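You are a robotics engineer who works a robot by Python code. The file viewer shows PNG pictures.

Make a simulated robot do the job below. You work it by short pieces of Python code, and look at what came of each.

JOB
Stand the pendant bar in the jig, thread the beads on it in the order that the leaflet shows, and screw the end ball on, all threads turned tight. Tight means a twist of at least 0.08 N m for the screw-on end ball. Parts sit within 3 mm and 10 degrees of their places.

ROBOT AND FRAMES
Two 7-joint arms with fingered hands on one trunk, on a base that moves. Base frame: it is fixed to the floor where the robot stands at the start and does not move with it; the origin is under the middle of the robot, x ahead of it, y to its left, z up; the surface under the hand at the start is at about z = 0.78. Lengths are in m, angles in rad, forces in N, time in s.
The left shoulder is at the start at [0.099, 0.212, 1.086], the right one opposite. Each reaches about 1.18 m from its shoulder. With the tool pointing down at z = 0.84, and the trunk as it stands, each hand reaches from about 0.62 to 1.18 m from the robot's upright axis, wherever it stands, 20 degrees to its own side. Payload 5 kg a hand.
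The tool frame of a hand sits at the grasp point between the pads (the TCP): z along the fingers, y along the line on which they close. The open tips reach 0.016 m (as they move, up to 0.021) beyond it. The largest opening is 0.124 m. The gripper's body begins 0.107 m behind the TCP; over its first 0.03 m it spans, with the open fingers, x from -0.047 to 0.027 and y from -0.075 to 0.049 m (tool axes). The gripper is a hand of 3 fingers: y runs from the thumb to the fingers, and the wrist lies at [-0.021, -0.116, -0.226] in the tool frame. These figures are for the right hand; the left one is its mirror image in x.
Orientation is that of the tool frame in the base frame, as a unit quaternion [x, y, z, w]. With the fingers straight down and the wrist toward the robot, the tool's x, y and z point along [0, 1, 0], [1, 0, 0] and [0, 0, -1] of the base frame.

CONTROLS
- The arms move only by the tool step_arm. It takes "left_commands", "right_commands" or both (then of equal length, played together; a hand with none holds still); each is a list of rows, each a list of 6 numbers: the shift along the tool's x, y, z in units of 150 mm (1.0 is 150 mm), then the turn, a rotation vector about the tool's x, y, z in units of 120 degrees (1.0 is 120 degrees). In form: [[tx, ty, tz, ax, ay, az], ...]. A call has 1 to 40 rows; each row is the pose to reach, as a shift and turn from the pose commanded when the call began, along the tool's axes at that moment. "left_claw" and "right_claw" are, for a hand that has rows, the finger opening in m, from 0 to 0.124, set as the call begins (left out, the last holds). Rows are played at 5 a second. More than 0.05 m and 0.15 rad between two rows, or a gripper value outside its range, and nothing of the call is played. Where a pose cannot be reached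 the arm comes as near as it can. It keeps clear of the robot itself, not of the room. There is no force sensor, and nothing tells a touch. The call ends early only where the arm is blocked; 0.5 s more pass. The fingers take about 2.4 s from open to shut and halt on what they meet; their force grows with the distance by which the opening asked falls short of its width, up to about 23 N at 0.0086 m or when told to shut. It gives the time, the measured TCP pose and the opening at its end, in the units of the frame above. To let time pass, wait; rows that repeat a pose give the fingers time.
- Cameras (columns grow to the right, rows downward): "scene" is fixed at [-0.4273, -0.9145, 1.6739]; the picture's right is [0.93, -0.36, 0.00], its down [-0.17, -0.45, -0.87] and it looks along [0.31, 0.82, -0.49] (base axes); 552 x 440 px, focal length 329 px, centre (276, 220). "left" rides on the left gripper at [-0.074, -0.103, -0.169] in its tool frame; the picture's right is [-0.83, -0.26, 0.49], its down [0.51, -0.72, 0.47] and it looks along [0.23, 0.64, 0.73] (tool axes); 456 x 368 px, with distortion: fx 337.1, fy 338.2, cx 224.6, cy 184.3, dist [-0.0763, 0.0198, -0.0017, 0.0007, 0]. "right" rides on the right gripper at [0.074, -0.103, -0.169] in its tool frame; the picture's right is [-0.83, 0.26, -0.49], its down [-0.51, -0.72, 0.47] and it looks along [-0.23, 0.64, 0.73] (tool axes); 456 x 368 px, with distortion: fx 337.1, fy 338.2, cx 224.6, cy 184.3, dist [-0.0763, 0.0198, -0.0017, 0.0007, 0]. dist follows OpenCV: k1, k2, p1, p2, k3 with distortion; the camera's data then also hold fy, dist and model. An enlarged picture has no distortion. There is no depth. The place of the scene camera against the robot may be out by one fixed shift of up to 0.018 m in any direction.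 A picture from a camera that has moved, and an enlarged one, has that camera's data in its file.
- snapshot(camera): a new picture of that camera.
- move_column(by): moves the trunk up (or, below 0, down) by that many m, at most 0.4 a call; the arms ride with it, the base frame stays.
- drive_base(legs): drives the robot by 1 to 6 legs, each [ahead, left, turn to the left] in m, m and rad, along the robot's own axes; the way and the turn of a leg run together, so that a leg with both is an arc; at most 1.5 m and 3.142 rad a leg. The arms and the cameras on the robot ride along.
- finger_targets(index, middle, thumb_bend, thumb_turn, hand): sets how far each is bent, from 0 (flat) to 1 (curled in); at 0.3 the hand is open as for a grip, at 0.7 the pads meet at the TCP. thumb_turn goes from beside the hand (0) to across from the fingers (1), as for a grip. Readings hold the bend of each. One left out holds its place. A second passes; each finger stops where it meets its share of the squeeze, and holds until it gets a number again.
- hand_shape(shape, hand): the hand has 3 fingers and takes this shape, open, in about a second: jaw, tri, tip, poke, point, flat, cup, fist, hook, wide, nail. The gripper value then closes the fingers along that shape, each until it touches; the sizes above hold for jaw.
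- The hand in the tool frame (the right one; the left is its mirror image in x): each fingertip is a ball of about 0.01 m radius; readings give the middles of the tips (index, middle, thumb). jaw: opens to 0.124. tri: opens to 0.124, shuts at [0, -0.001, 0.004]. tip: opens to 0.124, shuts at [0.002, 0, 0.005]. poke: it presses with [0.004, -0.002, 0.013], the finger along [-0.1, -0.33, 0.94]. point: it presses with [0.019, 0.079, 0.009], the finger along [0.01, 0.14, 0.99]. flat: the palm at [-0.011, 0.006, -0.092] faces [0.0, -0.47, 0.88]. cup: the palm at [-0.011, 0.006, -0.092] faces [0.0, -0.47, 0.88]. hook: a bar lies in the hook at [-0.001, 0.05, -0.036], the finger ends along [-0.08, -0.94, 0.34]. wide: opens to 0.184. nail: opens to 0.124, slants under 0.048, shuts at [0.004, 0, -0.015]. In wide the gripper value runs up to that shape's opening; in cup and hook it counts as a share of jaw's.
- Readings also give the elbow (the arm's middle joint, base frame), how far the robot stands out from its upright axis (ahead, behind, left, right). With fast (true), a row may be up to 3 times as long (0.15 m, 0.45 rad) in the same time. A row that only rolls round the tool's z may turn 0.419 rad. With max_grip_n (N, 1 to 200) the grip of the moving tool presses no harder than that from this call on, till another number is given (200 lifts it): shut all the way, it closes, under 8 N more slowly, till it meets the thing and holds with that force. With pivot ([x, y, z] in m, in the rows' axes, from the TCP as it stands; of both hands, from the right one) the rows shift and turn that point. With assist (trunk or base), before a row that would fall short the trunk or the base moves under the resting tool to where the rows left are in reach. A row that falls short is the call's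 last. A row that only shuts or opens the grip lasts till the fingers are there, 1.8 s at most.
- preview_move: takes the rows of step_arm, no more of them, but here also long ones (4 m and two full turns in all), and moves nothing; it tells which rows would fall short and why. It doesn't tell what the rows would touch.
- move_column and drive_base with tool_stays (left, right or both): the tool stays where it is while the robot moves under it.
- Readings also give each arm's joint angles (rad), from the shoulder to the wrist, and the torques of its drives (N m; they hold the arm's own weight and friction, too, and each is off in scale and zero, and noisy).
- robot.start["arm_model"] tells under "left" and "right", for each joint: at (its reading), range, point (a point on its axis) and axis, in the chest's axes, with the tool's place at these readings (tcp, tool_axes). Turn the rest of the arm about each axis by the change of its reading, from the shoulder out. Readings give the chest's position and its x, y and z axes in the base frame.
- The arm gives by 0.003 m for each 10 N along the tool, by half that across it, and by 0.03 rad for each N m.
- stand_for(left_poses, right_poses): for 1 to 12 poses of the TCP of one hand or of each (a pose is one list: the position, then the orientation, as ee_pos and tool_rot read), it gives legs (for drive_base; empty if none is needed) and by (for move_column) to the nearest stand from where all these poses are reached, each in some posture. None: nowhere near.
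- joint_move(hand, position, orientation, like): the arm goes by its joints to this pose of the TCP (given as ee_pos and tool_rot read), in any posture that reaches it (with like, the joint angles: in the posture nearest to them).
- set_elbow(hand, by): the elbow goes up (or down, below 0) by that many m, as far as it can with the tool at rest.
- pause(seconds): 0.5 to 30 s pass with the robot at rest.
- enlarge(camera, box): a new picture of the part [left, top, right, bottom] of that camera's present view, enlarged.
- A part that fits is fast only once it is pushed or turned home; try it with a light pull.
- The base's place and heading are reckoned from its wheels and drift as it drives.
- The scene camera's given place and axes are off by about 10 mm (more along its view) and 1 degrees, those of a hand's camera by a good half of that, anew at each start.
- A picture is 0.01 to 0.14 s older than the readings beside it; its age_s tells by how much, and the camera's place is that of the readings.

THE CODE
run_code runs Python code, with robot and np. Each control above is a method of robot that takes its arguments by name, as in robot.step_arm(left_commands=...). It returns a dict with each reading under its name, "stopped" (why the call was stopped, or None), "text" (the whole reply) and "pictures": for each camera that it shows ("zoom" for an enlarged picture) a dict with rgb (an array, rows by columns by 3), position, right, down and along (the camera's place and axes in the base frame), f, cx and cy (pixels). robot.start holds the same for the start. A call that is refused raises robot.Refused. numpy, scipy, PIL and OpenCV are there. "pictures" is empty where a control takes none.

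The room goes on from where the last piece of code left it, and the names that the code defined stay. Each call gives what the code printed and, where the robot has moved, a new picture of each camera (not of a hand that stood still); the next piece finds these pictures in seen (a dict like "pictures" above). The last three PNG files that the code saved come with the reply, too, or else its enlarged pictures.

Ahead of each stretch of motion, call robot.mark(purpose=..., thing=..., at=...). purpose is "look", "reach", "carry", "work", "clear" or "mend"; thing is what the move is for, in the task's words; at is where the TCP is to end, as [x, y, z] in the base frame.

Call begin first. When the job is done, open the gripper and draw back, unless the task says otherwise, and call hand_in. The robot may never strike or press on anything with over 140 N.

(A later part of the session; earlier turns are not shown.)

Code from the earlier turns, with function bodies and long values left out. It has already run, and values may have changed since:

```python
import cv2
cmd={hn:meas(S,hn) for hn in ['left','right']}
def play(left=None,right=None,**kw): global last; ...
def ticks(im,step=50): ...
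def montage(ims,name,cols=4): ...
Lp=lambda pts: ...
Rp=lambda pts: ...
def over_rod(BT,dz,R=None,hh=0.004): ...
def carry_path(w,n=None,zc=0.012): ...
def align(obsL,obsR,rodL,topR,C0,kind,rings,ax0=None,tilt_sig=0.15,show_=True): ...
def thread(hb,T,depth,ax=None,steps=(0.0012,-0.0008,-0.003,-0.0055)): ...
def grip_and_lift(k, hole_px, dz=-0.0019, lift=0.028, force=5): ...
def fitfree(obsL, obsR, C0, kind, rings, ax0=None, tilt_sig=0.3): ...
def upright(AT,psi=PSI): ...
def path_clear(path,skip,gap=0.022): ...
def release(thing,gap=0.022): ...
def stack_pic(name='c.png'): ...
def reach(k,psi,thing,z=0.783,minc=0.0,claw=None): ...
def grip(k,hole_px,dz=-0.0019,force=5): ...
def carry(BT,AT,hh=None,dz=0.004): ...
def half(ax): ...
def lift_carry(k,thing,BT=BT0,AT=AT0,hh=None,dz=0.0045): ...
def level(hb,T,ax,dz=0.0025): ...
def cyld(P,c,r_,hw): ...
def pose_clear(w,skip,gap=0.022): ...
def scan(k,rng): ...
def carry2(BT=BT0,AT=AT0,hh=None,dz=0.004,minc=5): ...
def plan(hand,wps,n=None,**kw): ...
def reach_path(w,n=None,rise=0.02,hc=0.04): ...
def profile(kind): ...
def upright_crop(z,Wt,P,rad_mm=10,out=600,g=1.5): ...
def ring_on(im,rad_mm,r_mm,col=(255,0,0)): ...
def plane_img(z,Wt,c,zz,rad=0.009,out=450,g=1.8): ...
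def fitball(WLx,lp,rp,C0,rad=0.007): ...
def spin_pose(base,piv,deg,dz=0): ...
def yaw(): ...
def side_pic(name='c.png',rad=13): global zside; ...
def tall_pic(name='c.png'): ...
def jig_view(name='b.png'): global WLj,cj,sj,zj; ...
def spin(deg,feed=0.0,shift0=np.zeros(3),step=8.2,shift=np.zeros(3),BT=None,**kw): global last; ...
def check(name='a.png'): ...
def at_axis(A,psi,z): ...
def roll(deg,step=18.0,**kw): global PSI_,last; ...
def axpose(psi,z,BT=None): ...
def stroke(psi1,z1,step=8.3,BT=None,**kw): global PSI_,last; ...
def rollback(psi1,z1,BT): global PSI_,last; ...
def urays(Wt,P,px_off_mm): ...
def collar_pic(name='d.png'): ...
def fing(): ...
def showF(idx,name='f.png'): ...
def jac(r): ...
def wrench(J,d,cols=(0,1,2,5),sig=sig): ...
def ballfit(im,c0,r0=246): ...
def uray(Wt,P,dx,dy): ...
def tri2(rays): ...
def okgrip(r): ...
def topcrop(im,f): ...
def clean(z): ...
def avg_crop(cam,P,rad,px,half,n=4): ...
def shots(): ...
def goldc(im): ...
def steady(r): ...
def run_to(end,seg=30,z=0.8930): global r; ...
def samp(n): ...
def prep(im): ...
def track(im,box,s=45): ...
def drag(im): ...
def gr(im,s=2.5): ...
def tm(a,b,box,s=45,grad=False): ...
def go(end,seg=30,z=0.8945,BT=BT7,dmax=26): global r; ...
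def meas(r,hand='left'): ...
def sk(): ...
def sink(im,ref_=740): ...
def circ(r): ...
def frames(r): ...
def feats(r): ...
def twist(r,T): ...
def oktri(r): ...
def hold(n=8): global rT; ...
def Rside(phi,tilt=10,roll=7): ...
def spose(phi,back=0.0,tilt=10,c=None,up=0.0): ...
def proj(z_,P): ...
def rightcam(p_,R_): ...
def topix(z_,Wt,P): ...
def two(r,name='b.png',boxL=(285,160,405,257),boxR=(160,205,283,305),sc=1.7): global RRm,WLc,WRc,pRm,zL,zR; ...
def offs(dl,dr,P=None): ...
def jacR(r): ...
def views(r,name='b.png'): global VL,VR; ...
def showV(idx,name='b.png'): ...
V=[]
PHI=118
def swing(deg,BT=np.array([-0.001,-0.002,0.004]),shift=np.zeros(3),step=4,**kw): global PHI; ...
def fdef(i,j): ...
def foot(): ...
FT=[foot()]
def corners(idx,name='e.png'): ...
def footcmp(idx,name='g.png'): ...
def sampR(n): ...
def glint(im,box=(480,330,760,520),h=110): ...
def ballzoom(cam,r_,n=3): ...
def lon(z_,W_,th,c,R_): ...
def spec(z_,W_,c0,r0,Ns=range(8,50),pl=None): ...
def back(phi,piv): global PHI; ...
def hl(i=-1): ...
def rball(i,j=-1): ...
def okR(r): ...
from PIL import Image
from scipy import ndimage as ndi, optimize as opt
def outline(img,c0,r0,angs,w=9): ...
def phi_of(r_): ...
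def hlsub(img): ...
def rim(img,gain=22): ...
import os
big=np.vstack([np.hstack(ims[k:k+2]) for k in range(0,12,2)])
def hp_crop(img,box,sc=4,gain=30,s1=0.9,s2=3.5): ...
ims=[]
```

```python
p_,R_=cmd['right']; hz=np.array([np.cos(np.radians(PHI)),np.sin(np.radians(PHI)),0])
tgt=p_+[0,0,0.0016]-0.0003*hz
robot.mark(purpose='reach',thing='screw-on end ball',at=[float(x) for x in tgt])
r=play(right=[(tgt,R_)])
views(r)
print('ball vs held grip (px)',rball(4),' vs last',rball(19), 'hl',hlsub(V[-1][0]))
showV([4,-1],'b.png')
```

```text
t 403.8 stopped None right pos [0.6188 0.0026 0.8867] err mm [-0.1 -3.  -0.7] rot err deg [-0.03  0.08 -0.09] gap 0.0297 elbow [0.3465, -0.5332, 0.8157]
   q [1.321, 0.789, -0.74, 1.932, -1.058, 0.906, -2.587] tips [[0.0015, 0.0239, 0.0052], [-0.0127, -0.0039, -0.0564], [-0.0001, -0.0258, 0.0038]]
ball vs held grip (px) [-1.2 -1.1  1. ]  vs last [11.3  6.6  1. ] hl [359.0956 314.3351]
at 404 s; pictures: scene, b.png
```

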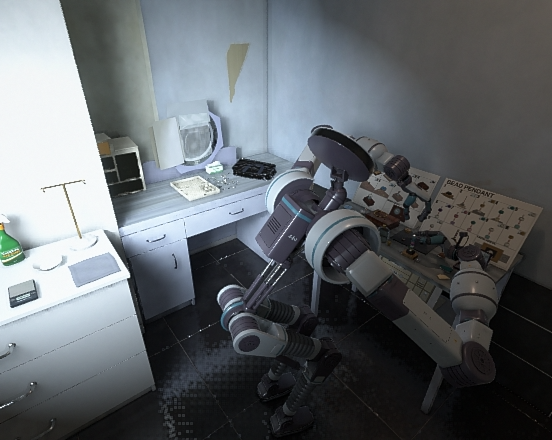

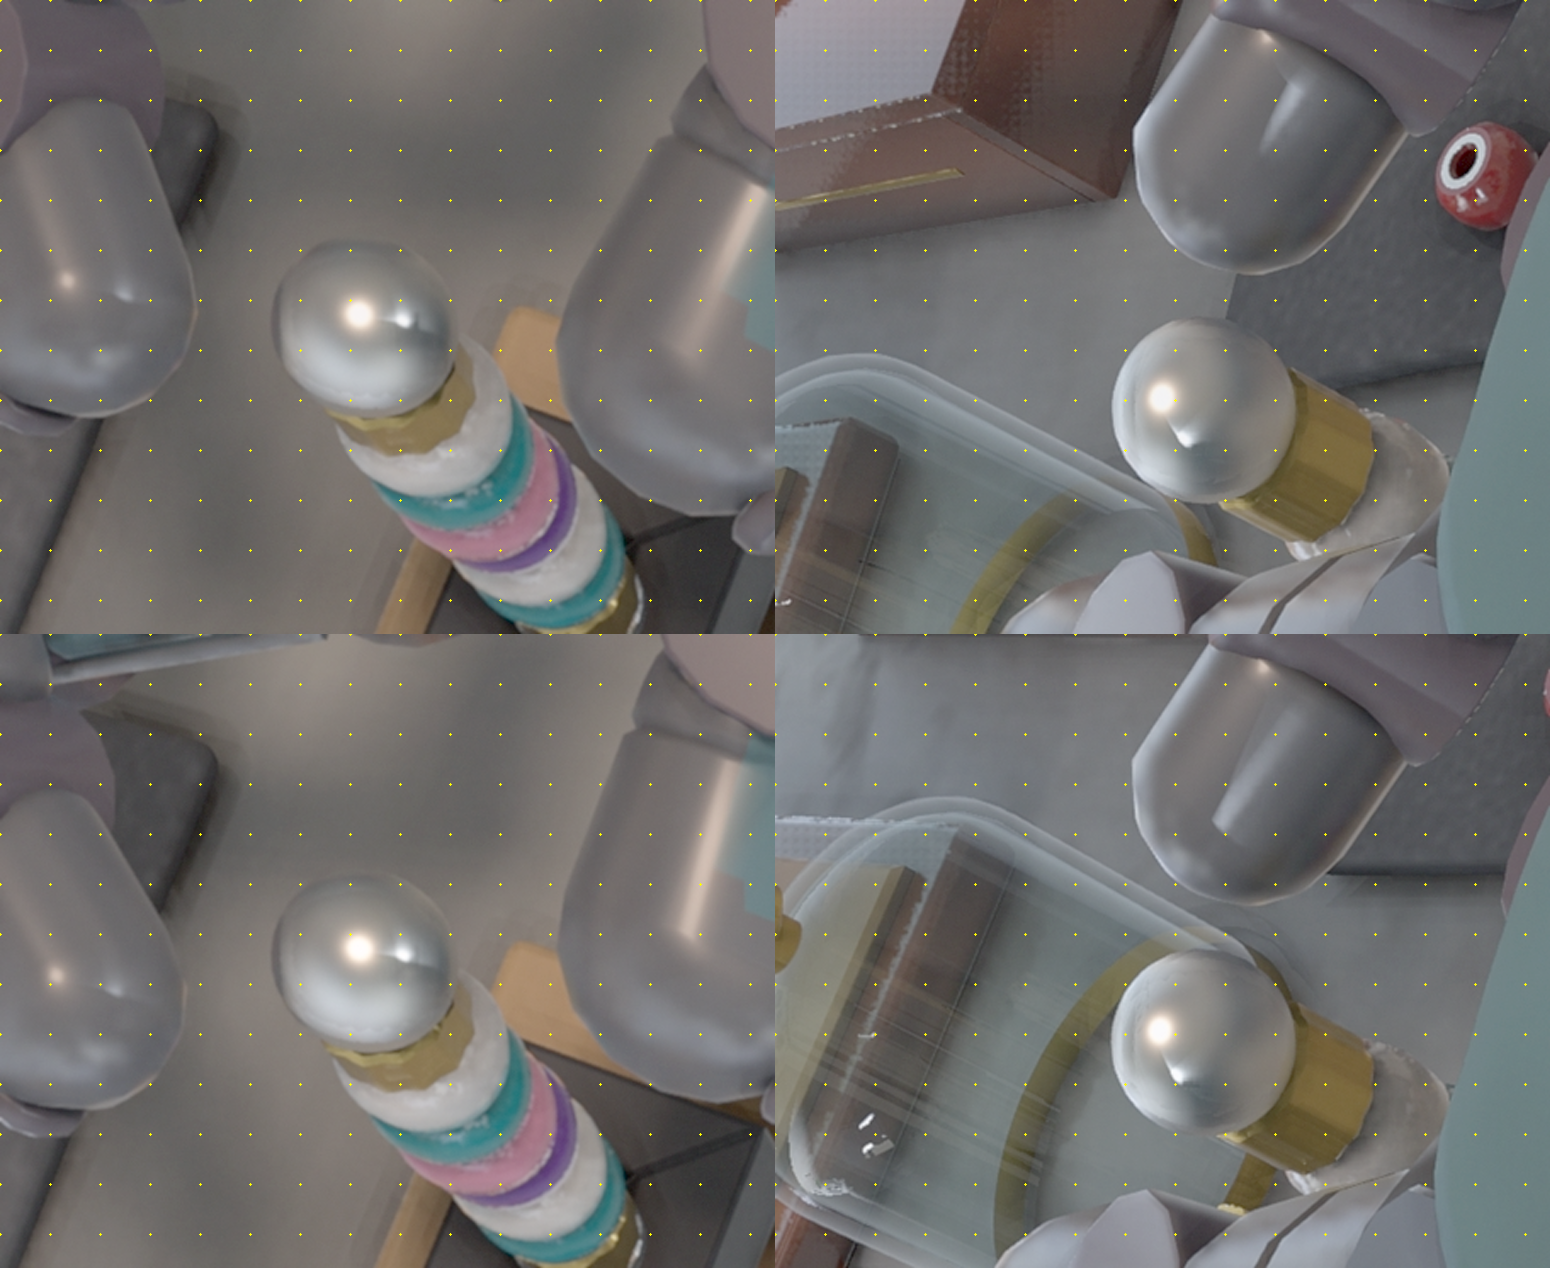

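```python
robot.mark(purpose='work',thing='screw-on end ball',at=[float(x) for x in cmd['right'][0]])
I0=len(V)-1
def squeeze(n):
    r=play(right=[cmd['right']],right_claw=0.0,max_grip_n=n); views(r)
    print('   N',n,'hl',np.round(hlsub(V[-1][0]),1),'ball in hand',rball(5)); return r
r=squeeze(4); h4=hlsub(V[-1][0])
if okR(r):
    r=squeeze(6.5)
showV([5,I0+1,-1],'b.png')
```

```text
t 405.3 stopped None right pos [0.6189 0.0025 0.8865] err mm [ 0.  -3.1 -0.9] rot err deg [-0.03  0.08 -0.09] gap 0.0102 elbow [0.3465, -0.5332, 0.8157]
   q [1.321, 0.789, -0.74, 1.932, -1.058, 0.906, -2.587] tips [[0.0032, 0.0131, 0.0047], [-0.0137, -0.0049, -0.0607], [-0.0004, -0.0166, 0.0027]]
   N 4 hl [370.6 307.6] ball in hand [  5.6 -12.4   0.9]
t 406.2 stopped None right pos [0.6188 0.0025 0.8867] err mm [-0.1 -3.1 -0.7] rot err deg [-0.03  0.08 -0.09] gap 0.0074 elbow [0.3465, -0.5332, 0.8157]
   q [1.321, 0.789, -0.74, 1.932, -1.058, 0.906, -2.587] tips [[0.0037, 0.0117, 0.0052], [-0.0123, -0.0029, -0.0694], [0.0009, -0.0167, 0.0028]]
   N 6.5 hl [376.6 309.9] ball in hand [ 5.3 -5.7  0.9]
at 406 s; pictures: scene, right, b.png
```

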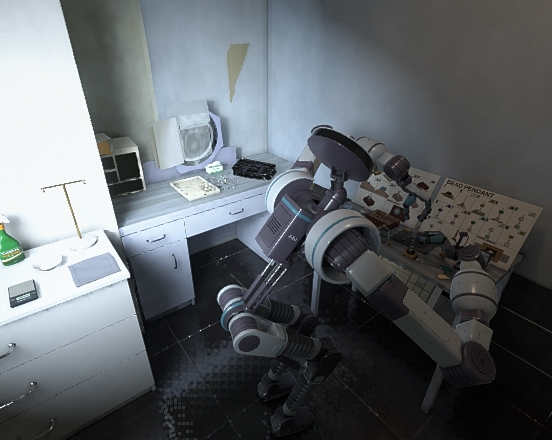

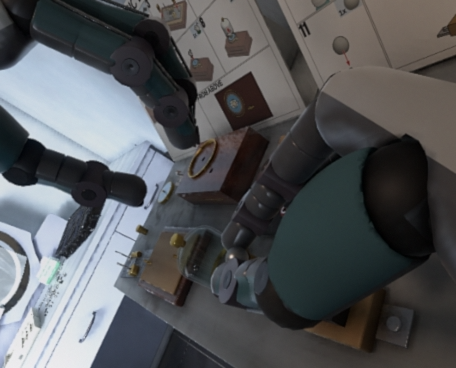

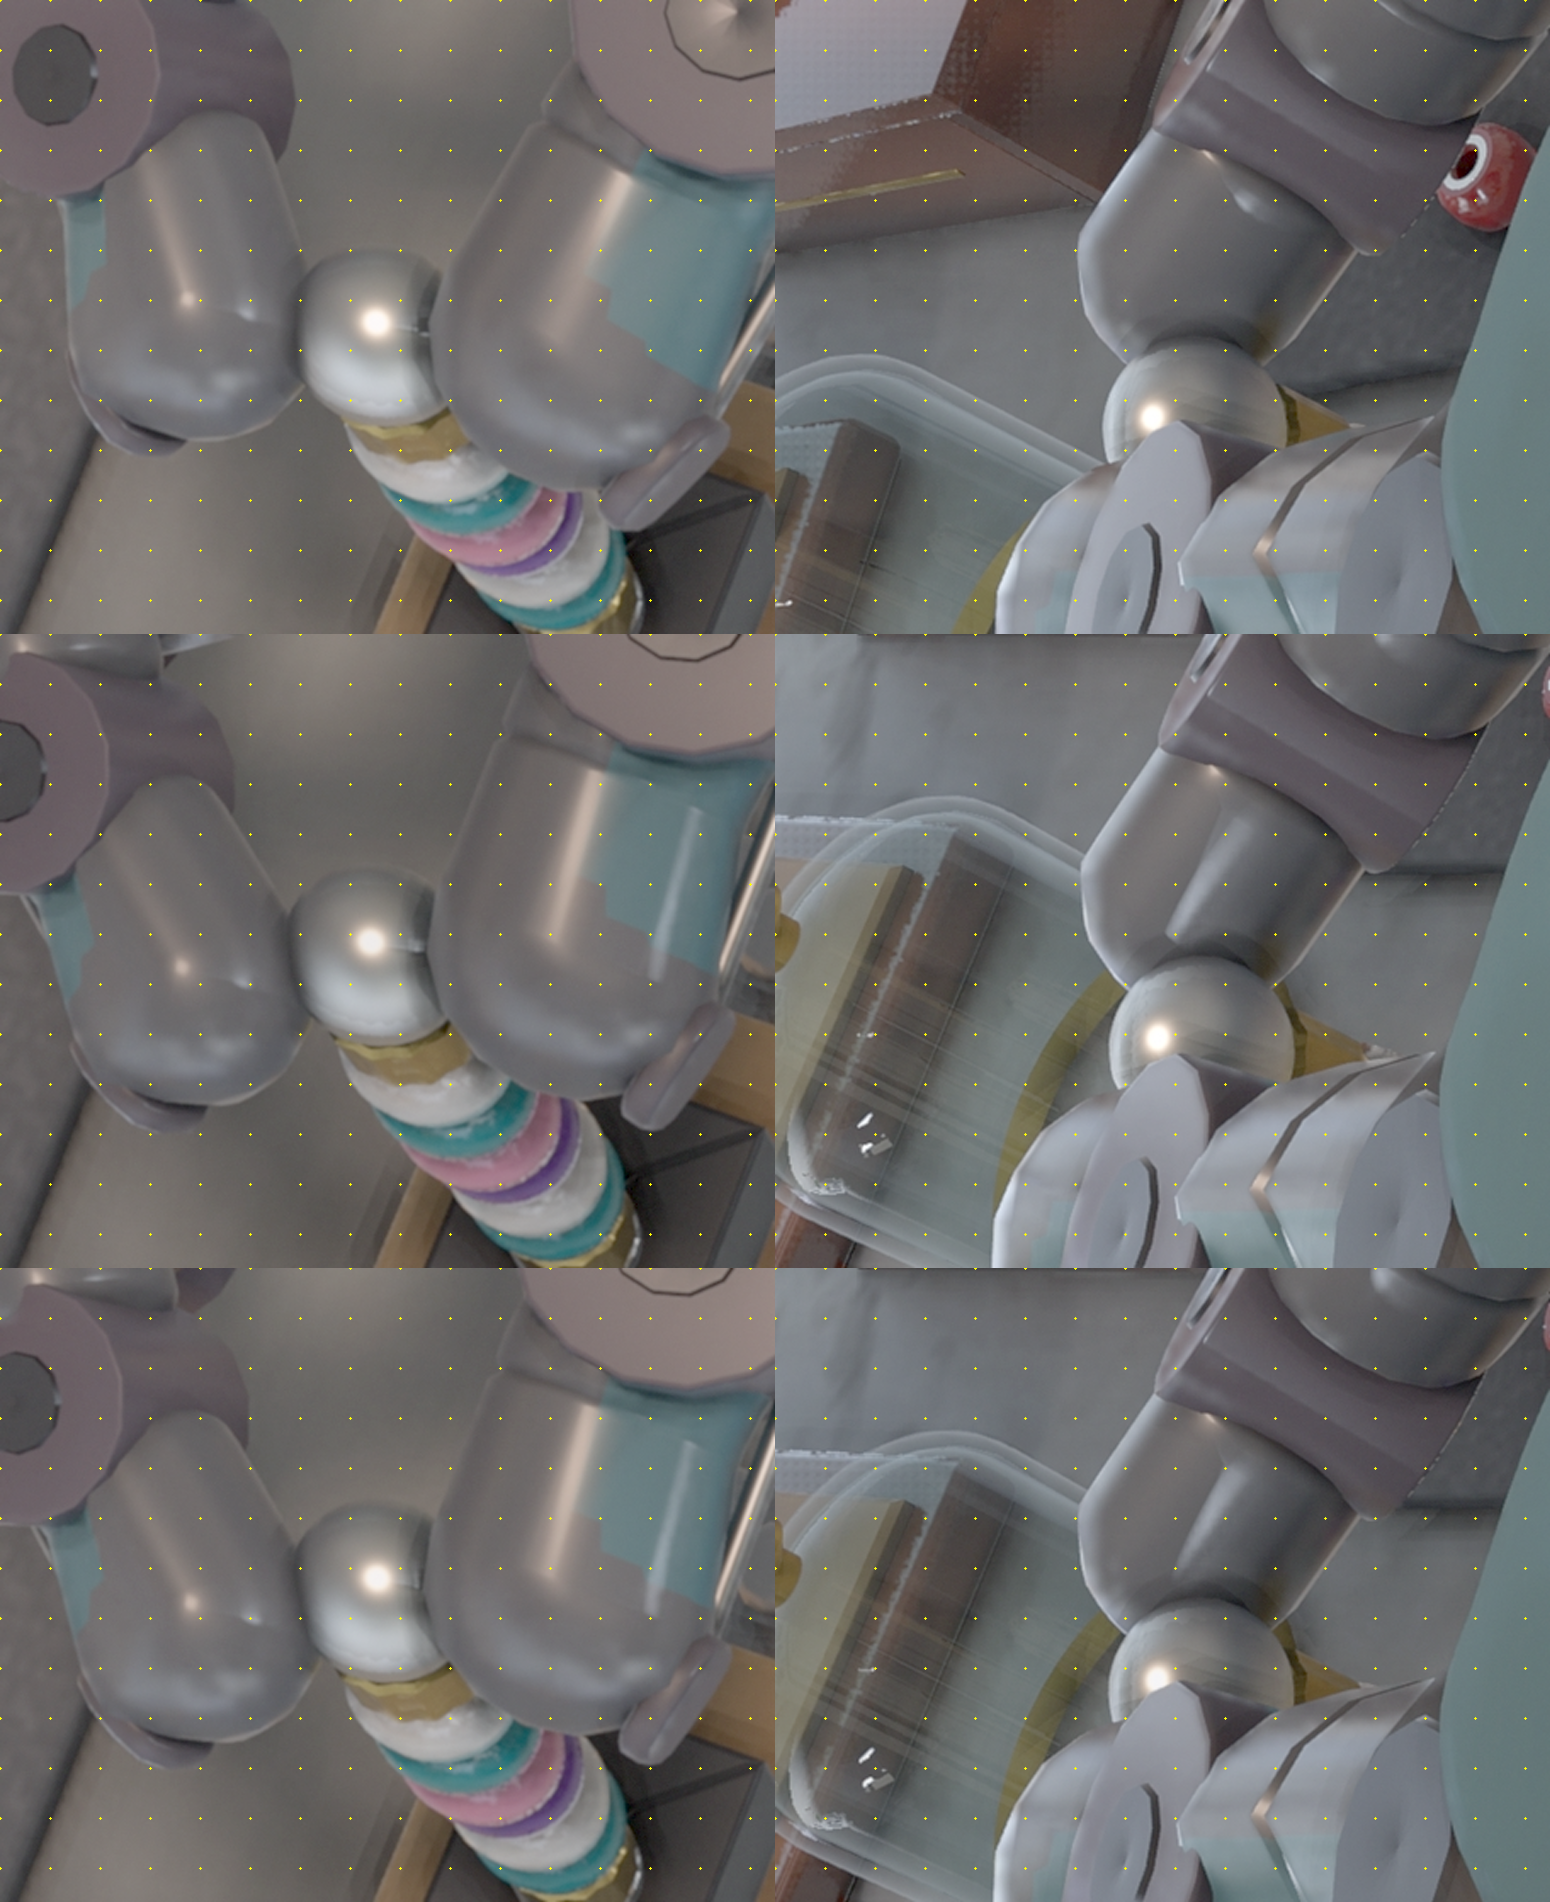

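```python
for n_ in (8,10,12.5,15):
    r=squeeze(n_)
    if not okR(r) or abs(hlsub(V[-1][0])[1]-h4[1])>14: print('creep'); break
showV([I0+2,-1],'b.png')
def rims(idx,name='rim2.png'):
    ims=[]
    for i in idx:
        im_=rim(V[i][0]).copy(); cv2.putText(im_,str(i),(5,60),0,1,(255,0,0),2)
        for x_ in range(0,800,50): cv2.line(im_,(x_,0),(x_,25 if x_%100==0 else 12),(255,255,0),1)
        ims.append(im_)
    montage(ims,name,2)
rims(range(I0,len(V)))
```

```text
t 407.9 stopped None right pos [0.6188 0.0025 0.8867] err mm [-0.1 -3.1 -0.7] rot err deg [-0.03  0.08 -0.09] gap 0.0071 elbow [0.3465, -0.5332, 0.8157]
   q [1.321, 0.789, -0.74, 1.932, -1.058, 0.906, -2.587] tips [[0.0037, 0.0117, 0.0052], [-0.0122, -0.0018, -0.0711], [0.0009, -0.0167, 0.0028]]
   N 8 hl [380.9 307.4] ball in hand [ 7.2 -4.8  0.7]
t 408.6 stopped None right pos [0.6188 0.0025 0.8867] err mm [-0.1 -3.1 -0.7] rot err deg [ 0.04  0.05 -0.01] gap 0.007 elbow [0.3465, -0.5332, 0.8157]
   q [1.321, 0.789, -0.74, 1.932, -1.058, 0.906, -2.585] tips [[0.0042, 0.0109, 0.0053], [-0.0122, -0.0018, -0.0711], [-0.0001, -0.016, 0.0025]]
   N 10 hl [381.  303.6] ball in hand [10.9 -7.6  0.6]
t 408.9 stopped None right pos [0.6189 0.0026 0.8867] err mm [ 0.  -3.  -0.7] rot err deg [-0.03  0.08 -0.09] gap 0.0069 elbow [0.3465, -0.5332, 0.8157]
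   q [1.321, 0.789, -0.74, 1.932, -1.058, 0.906, -2.585] tips [[0.004, 0.0118, 0.0054], [-0.011, -0.0032, -0.0712], [0.0006, -0.0147, 0.0028]]
   N 12.5 hl [376.9 306.4] ball in hand [ 8.9 -6.4  0.7]
t 409.6 stopped None right pos [0.6188 0.0025 0.8867] err mm [-0.1 -3.1 -0.7] rot err deg [-0.03  0.08 -0.09] gap 0.0067 elbow [0.3465, -0.5332, 0.8157]
   q [1.321, 0.789, -0.74, 1.932, -1.058, 0.906, -2.587] tips [[0.004, 0.0118, 0.0054], [-0.011, -0.0032, -0.0712], [0.0009, -0.0162, 0.0033]]
   N 15 hl [380.7 306.4] ball in hand [ 8.8 -6.1  0.7]
at 410 s; pictures: scene, b.png, rim2.png
```

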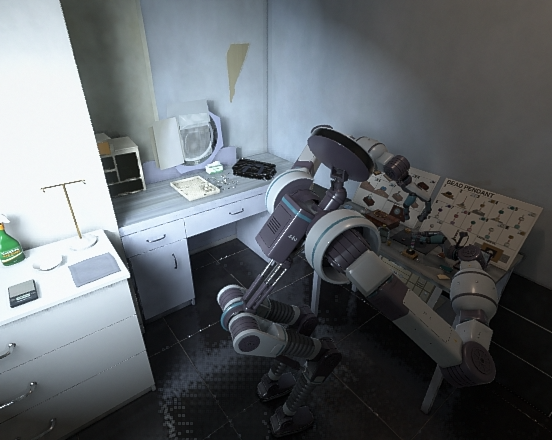

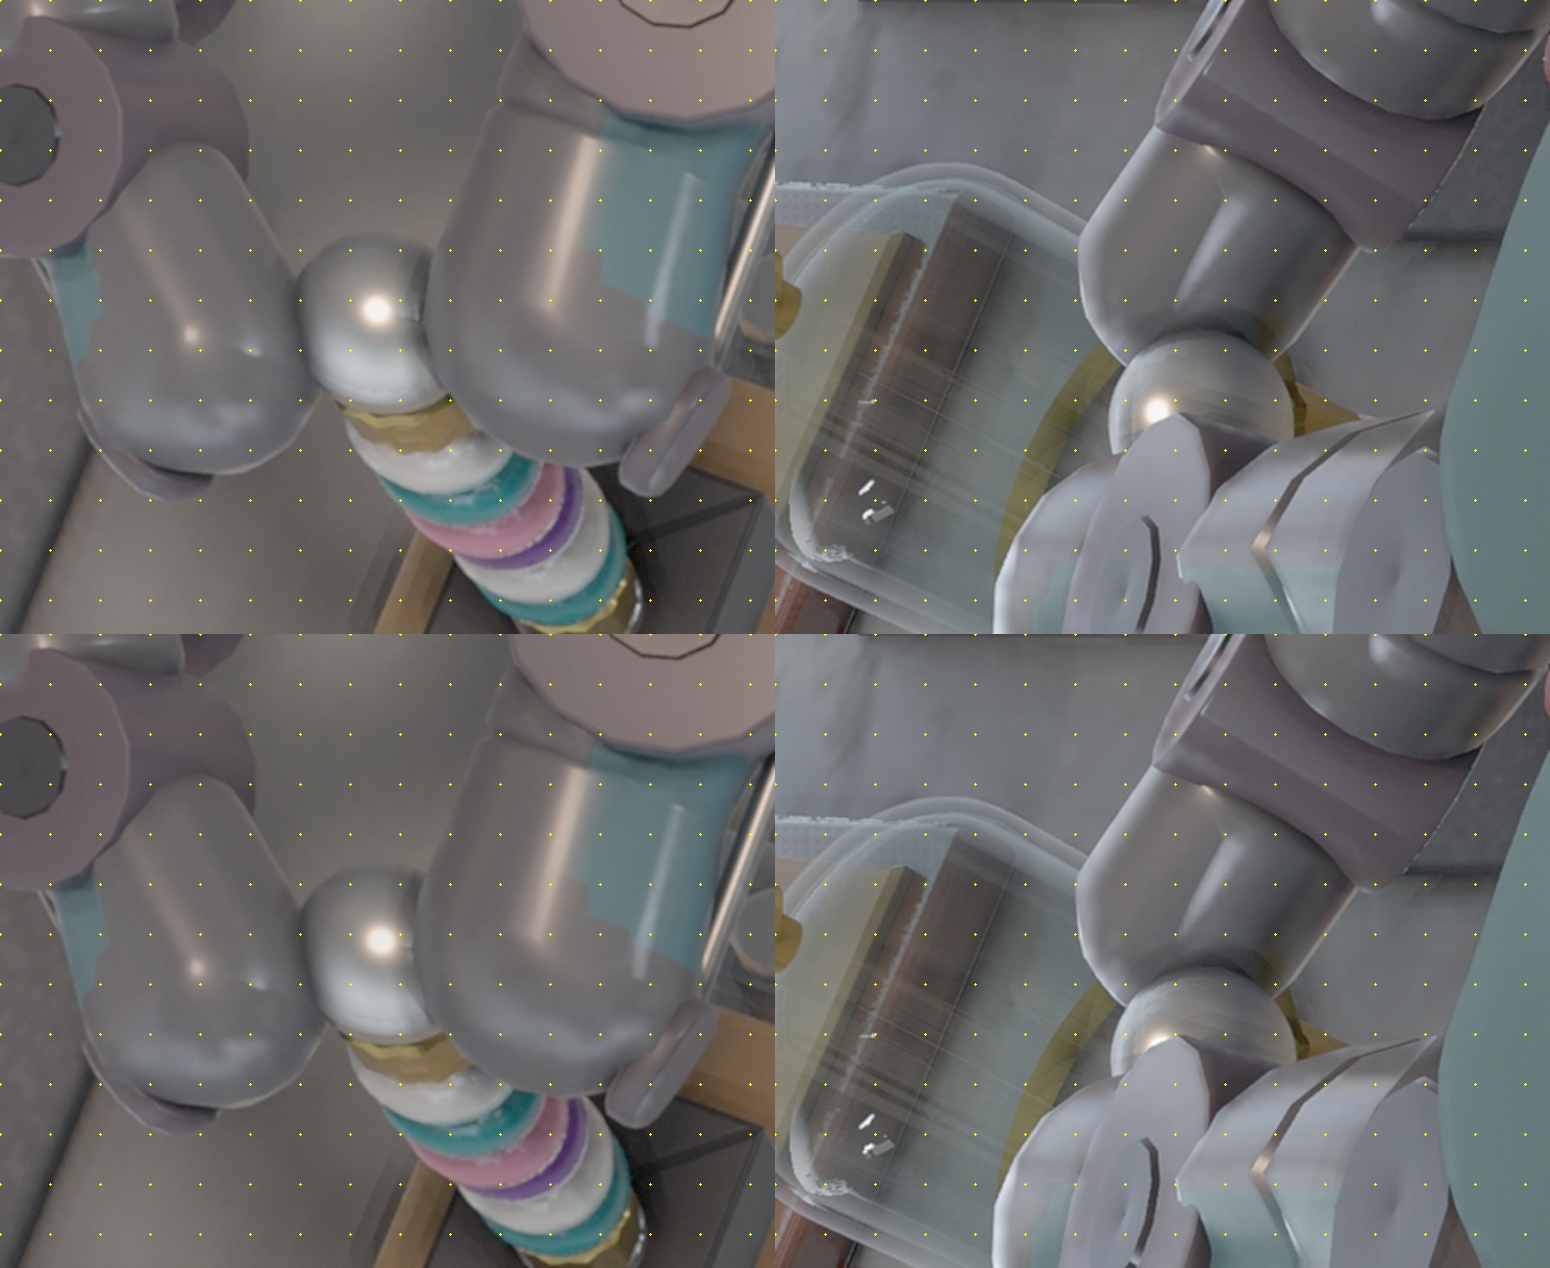

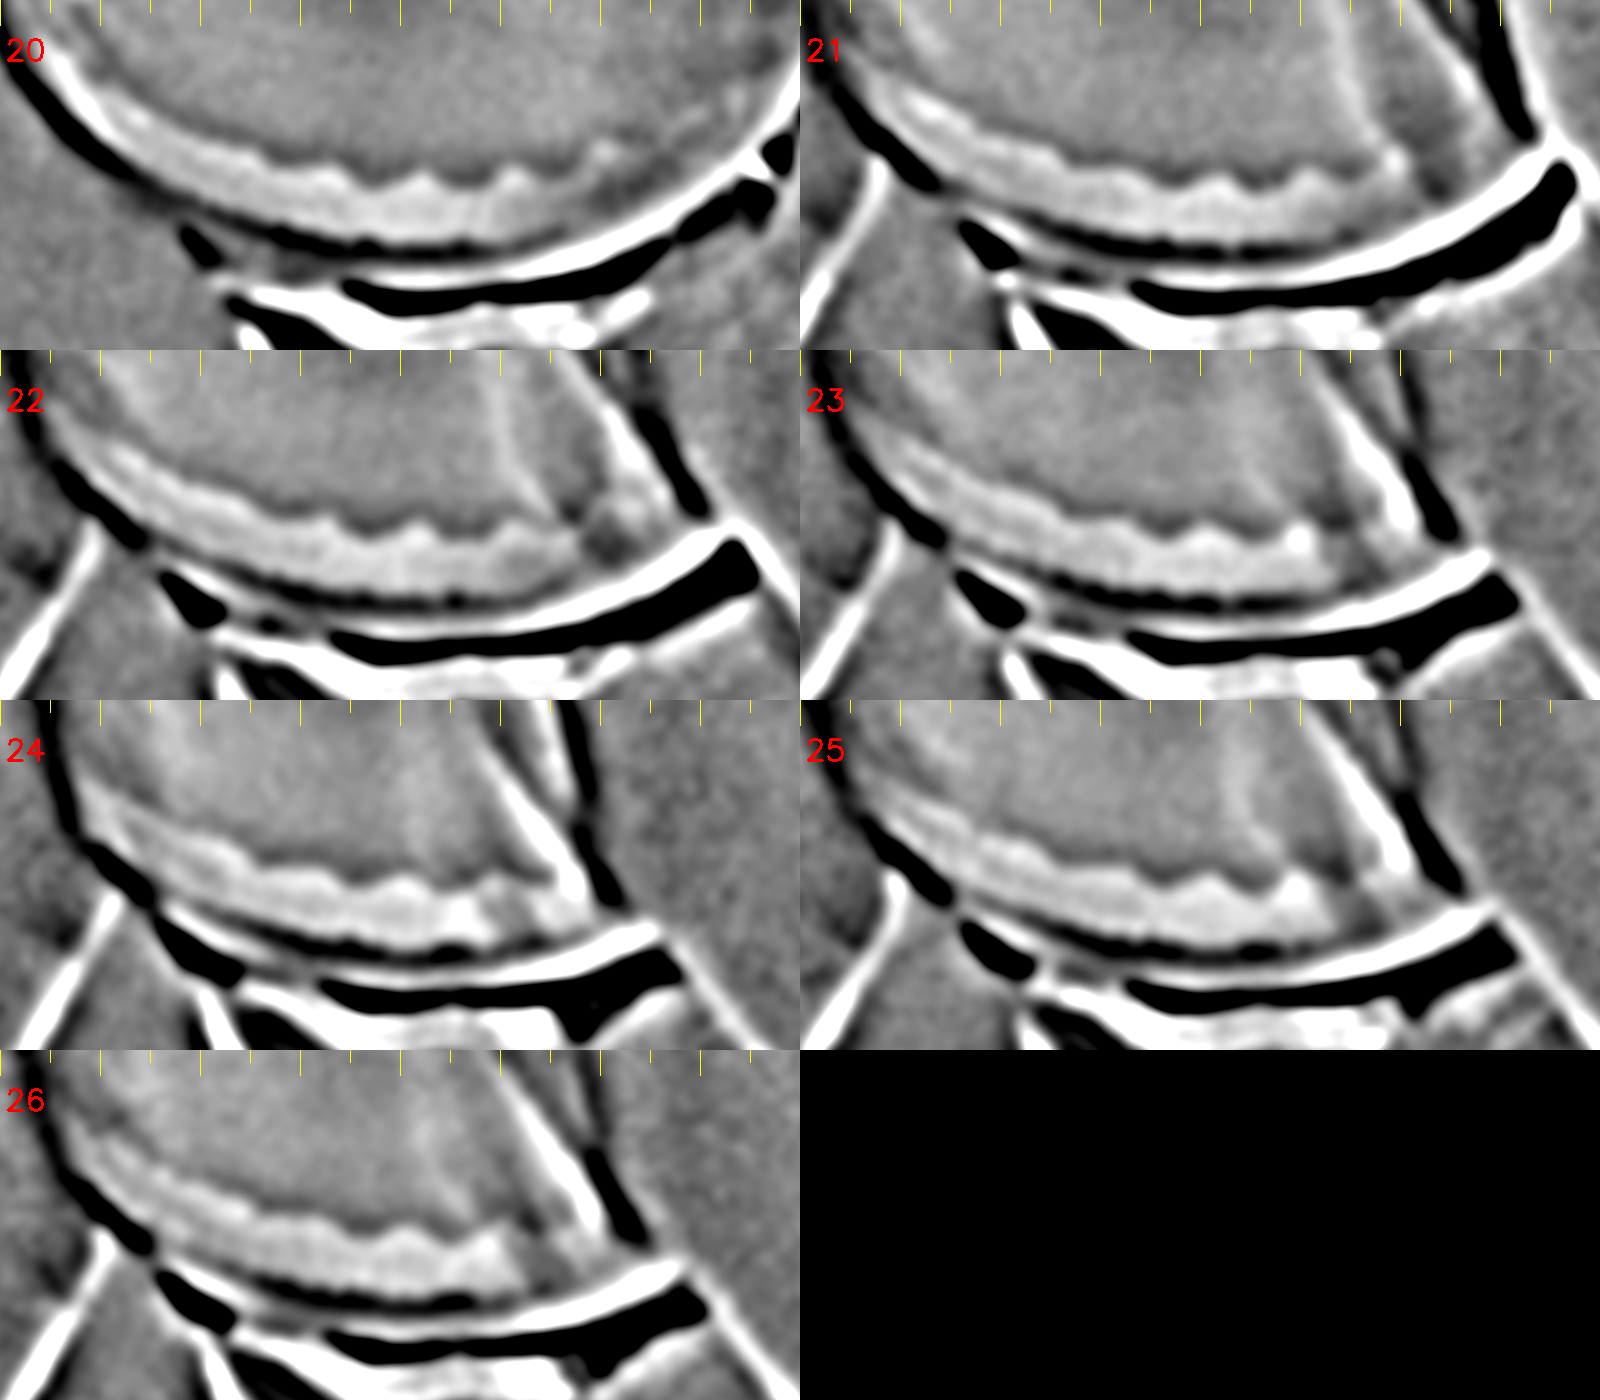

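```python
I1=len(V)-1
FT.append(foot()); F0=len(FT)-1
for k_ in range(4):
    r=swing(-4.5); FT.append(foot())
    print('   hl',np.round(hlsub(V[-1][0]),1),'ball in hand',rball(I1),'fingers',fdef(I1,-1))
    if not okR(r): print('creep'); break
rims(range(I1,len(V)))
showV([I1,-1],'b.png')
footcmp(range(F0,len(FT)),'g.png')
```

```text
t 410.6 stopped None right pos [0.619  0.0028 0.8869] err mm [ 0.3 -2.5 -0.5] rot err deg [-0.01  0.18  0.24] gap 0.0065 elbow [0.3334, -0.5474, 0.8176]
   q [1.302, 0.82, -0.742, 1.981, -1.11, 0.82, -2.525] tips [[0.0031, 0.012, 0.0051], [-0.0119, -0.0024, -0.0711], [0.0011, -0.0154, 0.0026]]
   torques [29.17, 8.1, 13.02, 8.43, 0.59, -0.36, -0.42] phi 123.5
   hl [373.1 308.6] ball in hand [ 2.2 -0.1  0.9] fingers [array([0.8, 1.3, 0.9]), array([-0.4, -2.4,  0.9])]
t 411.5 stopped None right pos [0.6179 0.0024 0.8884] err mm [-0.6 -2.6  1. ] rot err deg [-0.09  0.1   0.15] gap 0.006 elbow [0.3227, -0.5593, 0.827]
   q [1.295, 0.862, -0.763, 2.033, -1.166, 0.719, -2.457] tips [[0.0031, 0.012, 0.0051], [-0.0119, -0.0024, -0.0711], [0.0011, -0.0154, 0.0026]]
   torques [28.59, 7.9, 13.11, 8.54, 0.53, -0.72, -0.31] phi 119.0
   hl [372.2 309.7] ball in hand [8.2 1.2 0.8] fingers [array([0.4, 0.3, 0.8]), array([ 1.9, -4.6,  0.9])]
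t 412.4 stopped None right pos [0.6187 0.0027 0.8896] err mm [ 0.3 -2.   2.2] rot err deg [-0.05  0.26  0.36] gap 0.0061 elbow [0.3122, -0.5722, 0.8338]
   q [1.286, 0.899, -0.78, 2.082, -1.248, 0.627, -2.365] tips [[0.0031, 0.012, 0.0051], [-0.0119, -0.0024, -0.0711], [0.0, -0.0152, 0.0029]]
   torques [27.03, 8.69, 12.54, 7.89, 0.08, -0.67, -0.38] phi 114.5
   hl [378.9 299.5] ball in hand [10.7 -1.3  0.8] fingers [array([2.2, 1.6, 0.7]), array([ 3.5, -4.3,  0.9])]
t 413.5 stopped None right pos [0.6182 0.0027 0.8892] err mm [ 0.1 -1.8  1.8] rot err deg [-0.18  0.17  0.01] gap 0.0081 elbow [0.3059, -0.5797, 0.8446]
   q [1.288, 0.939, -0.813, 2.138, -1.379, 0.524, -2.227] tips [[0.0035, 0.0118, 0.0055], [-0.0119, -0.0024, -0.0711], [0.0, -0.0152, 0.0029]]
   torques [25.64, 9.21, 12.27, 7.16, -0.31, -0.51, -0.48] phi 110.0
   hl [384.1 291.6] ball in hand [15.  -4.1  0.8] fingers [array([ 6. , -5.4,  0.6]), array([5.4, 2.5, 0.9])]
at 413 s; pictures: scene, right, rim2.png, b.png
```

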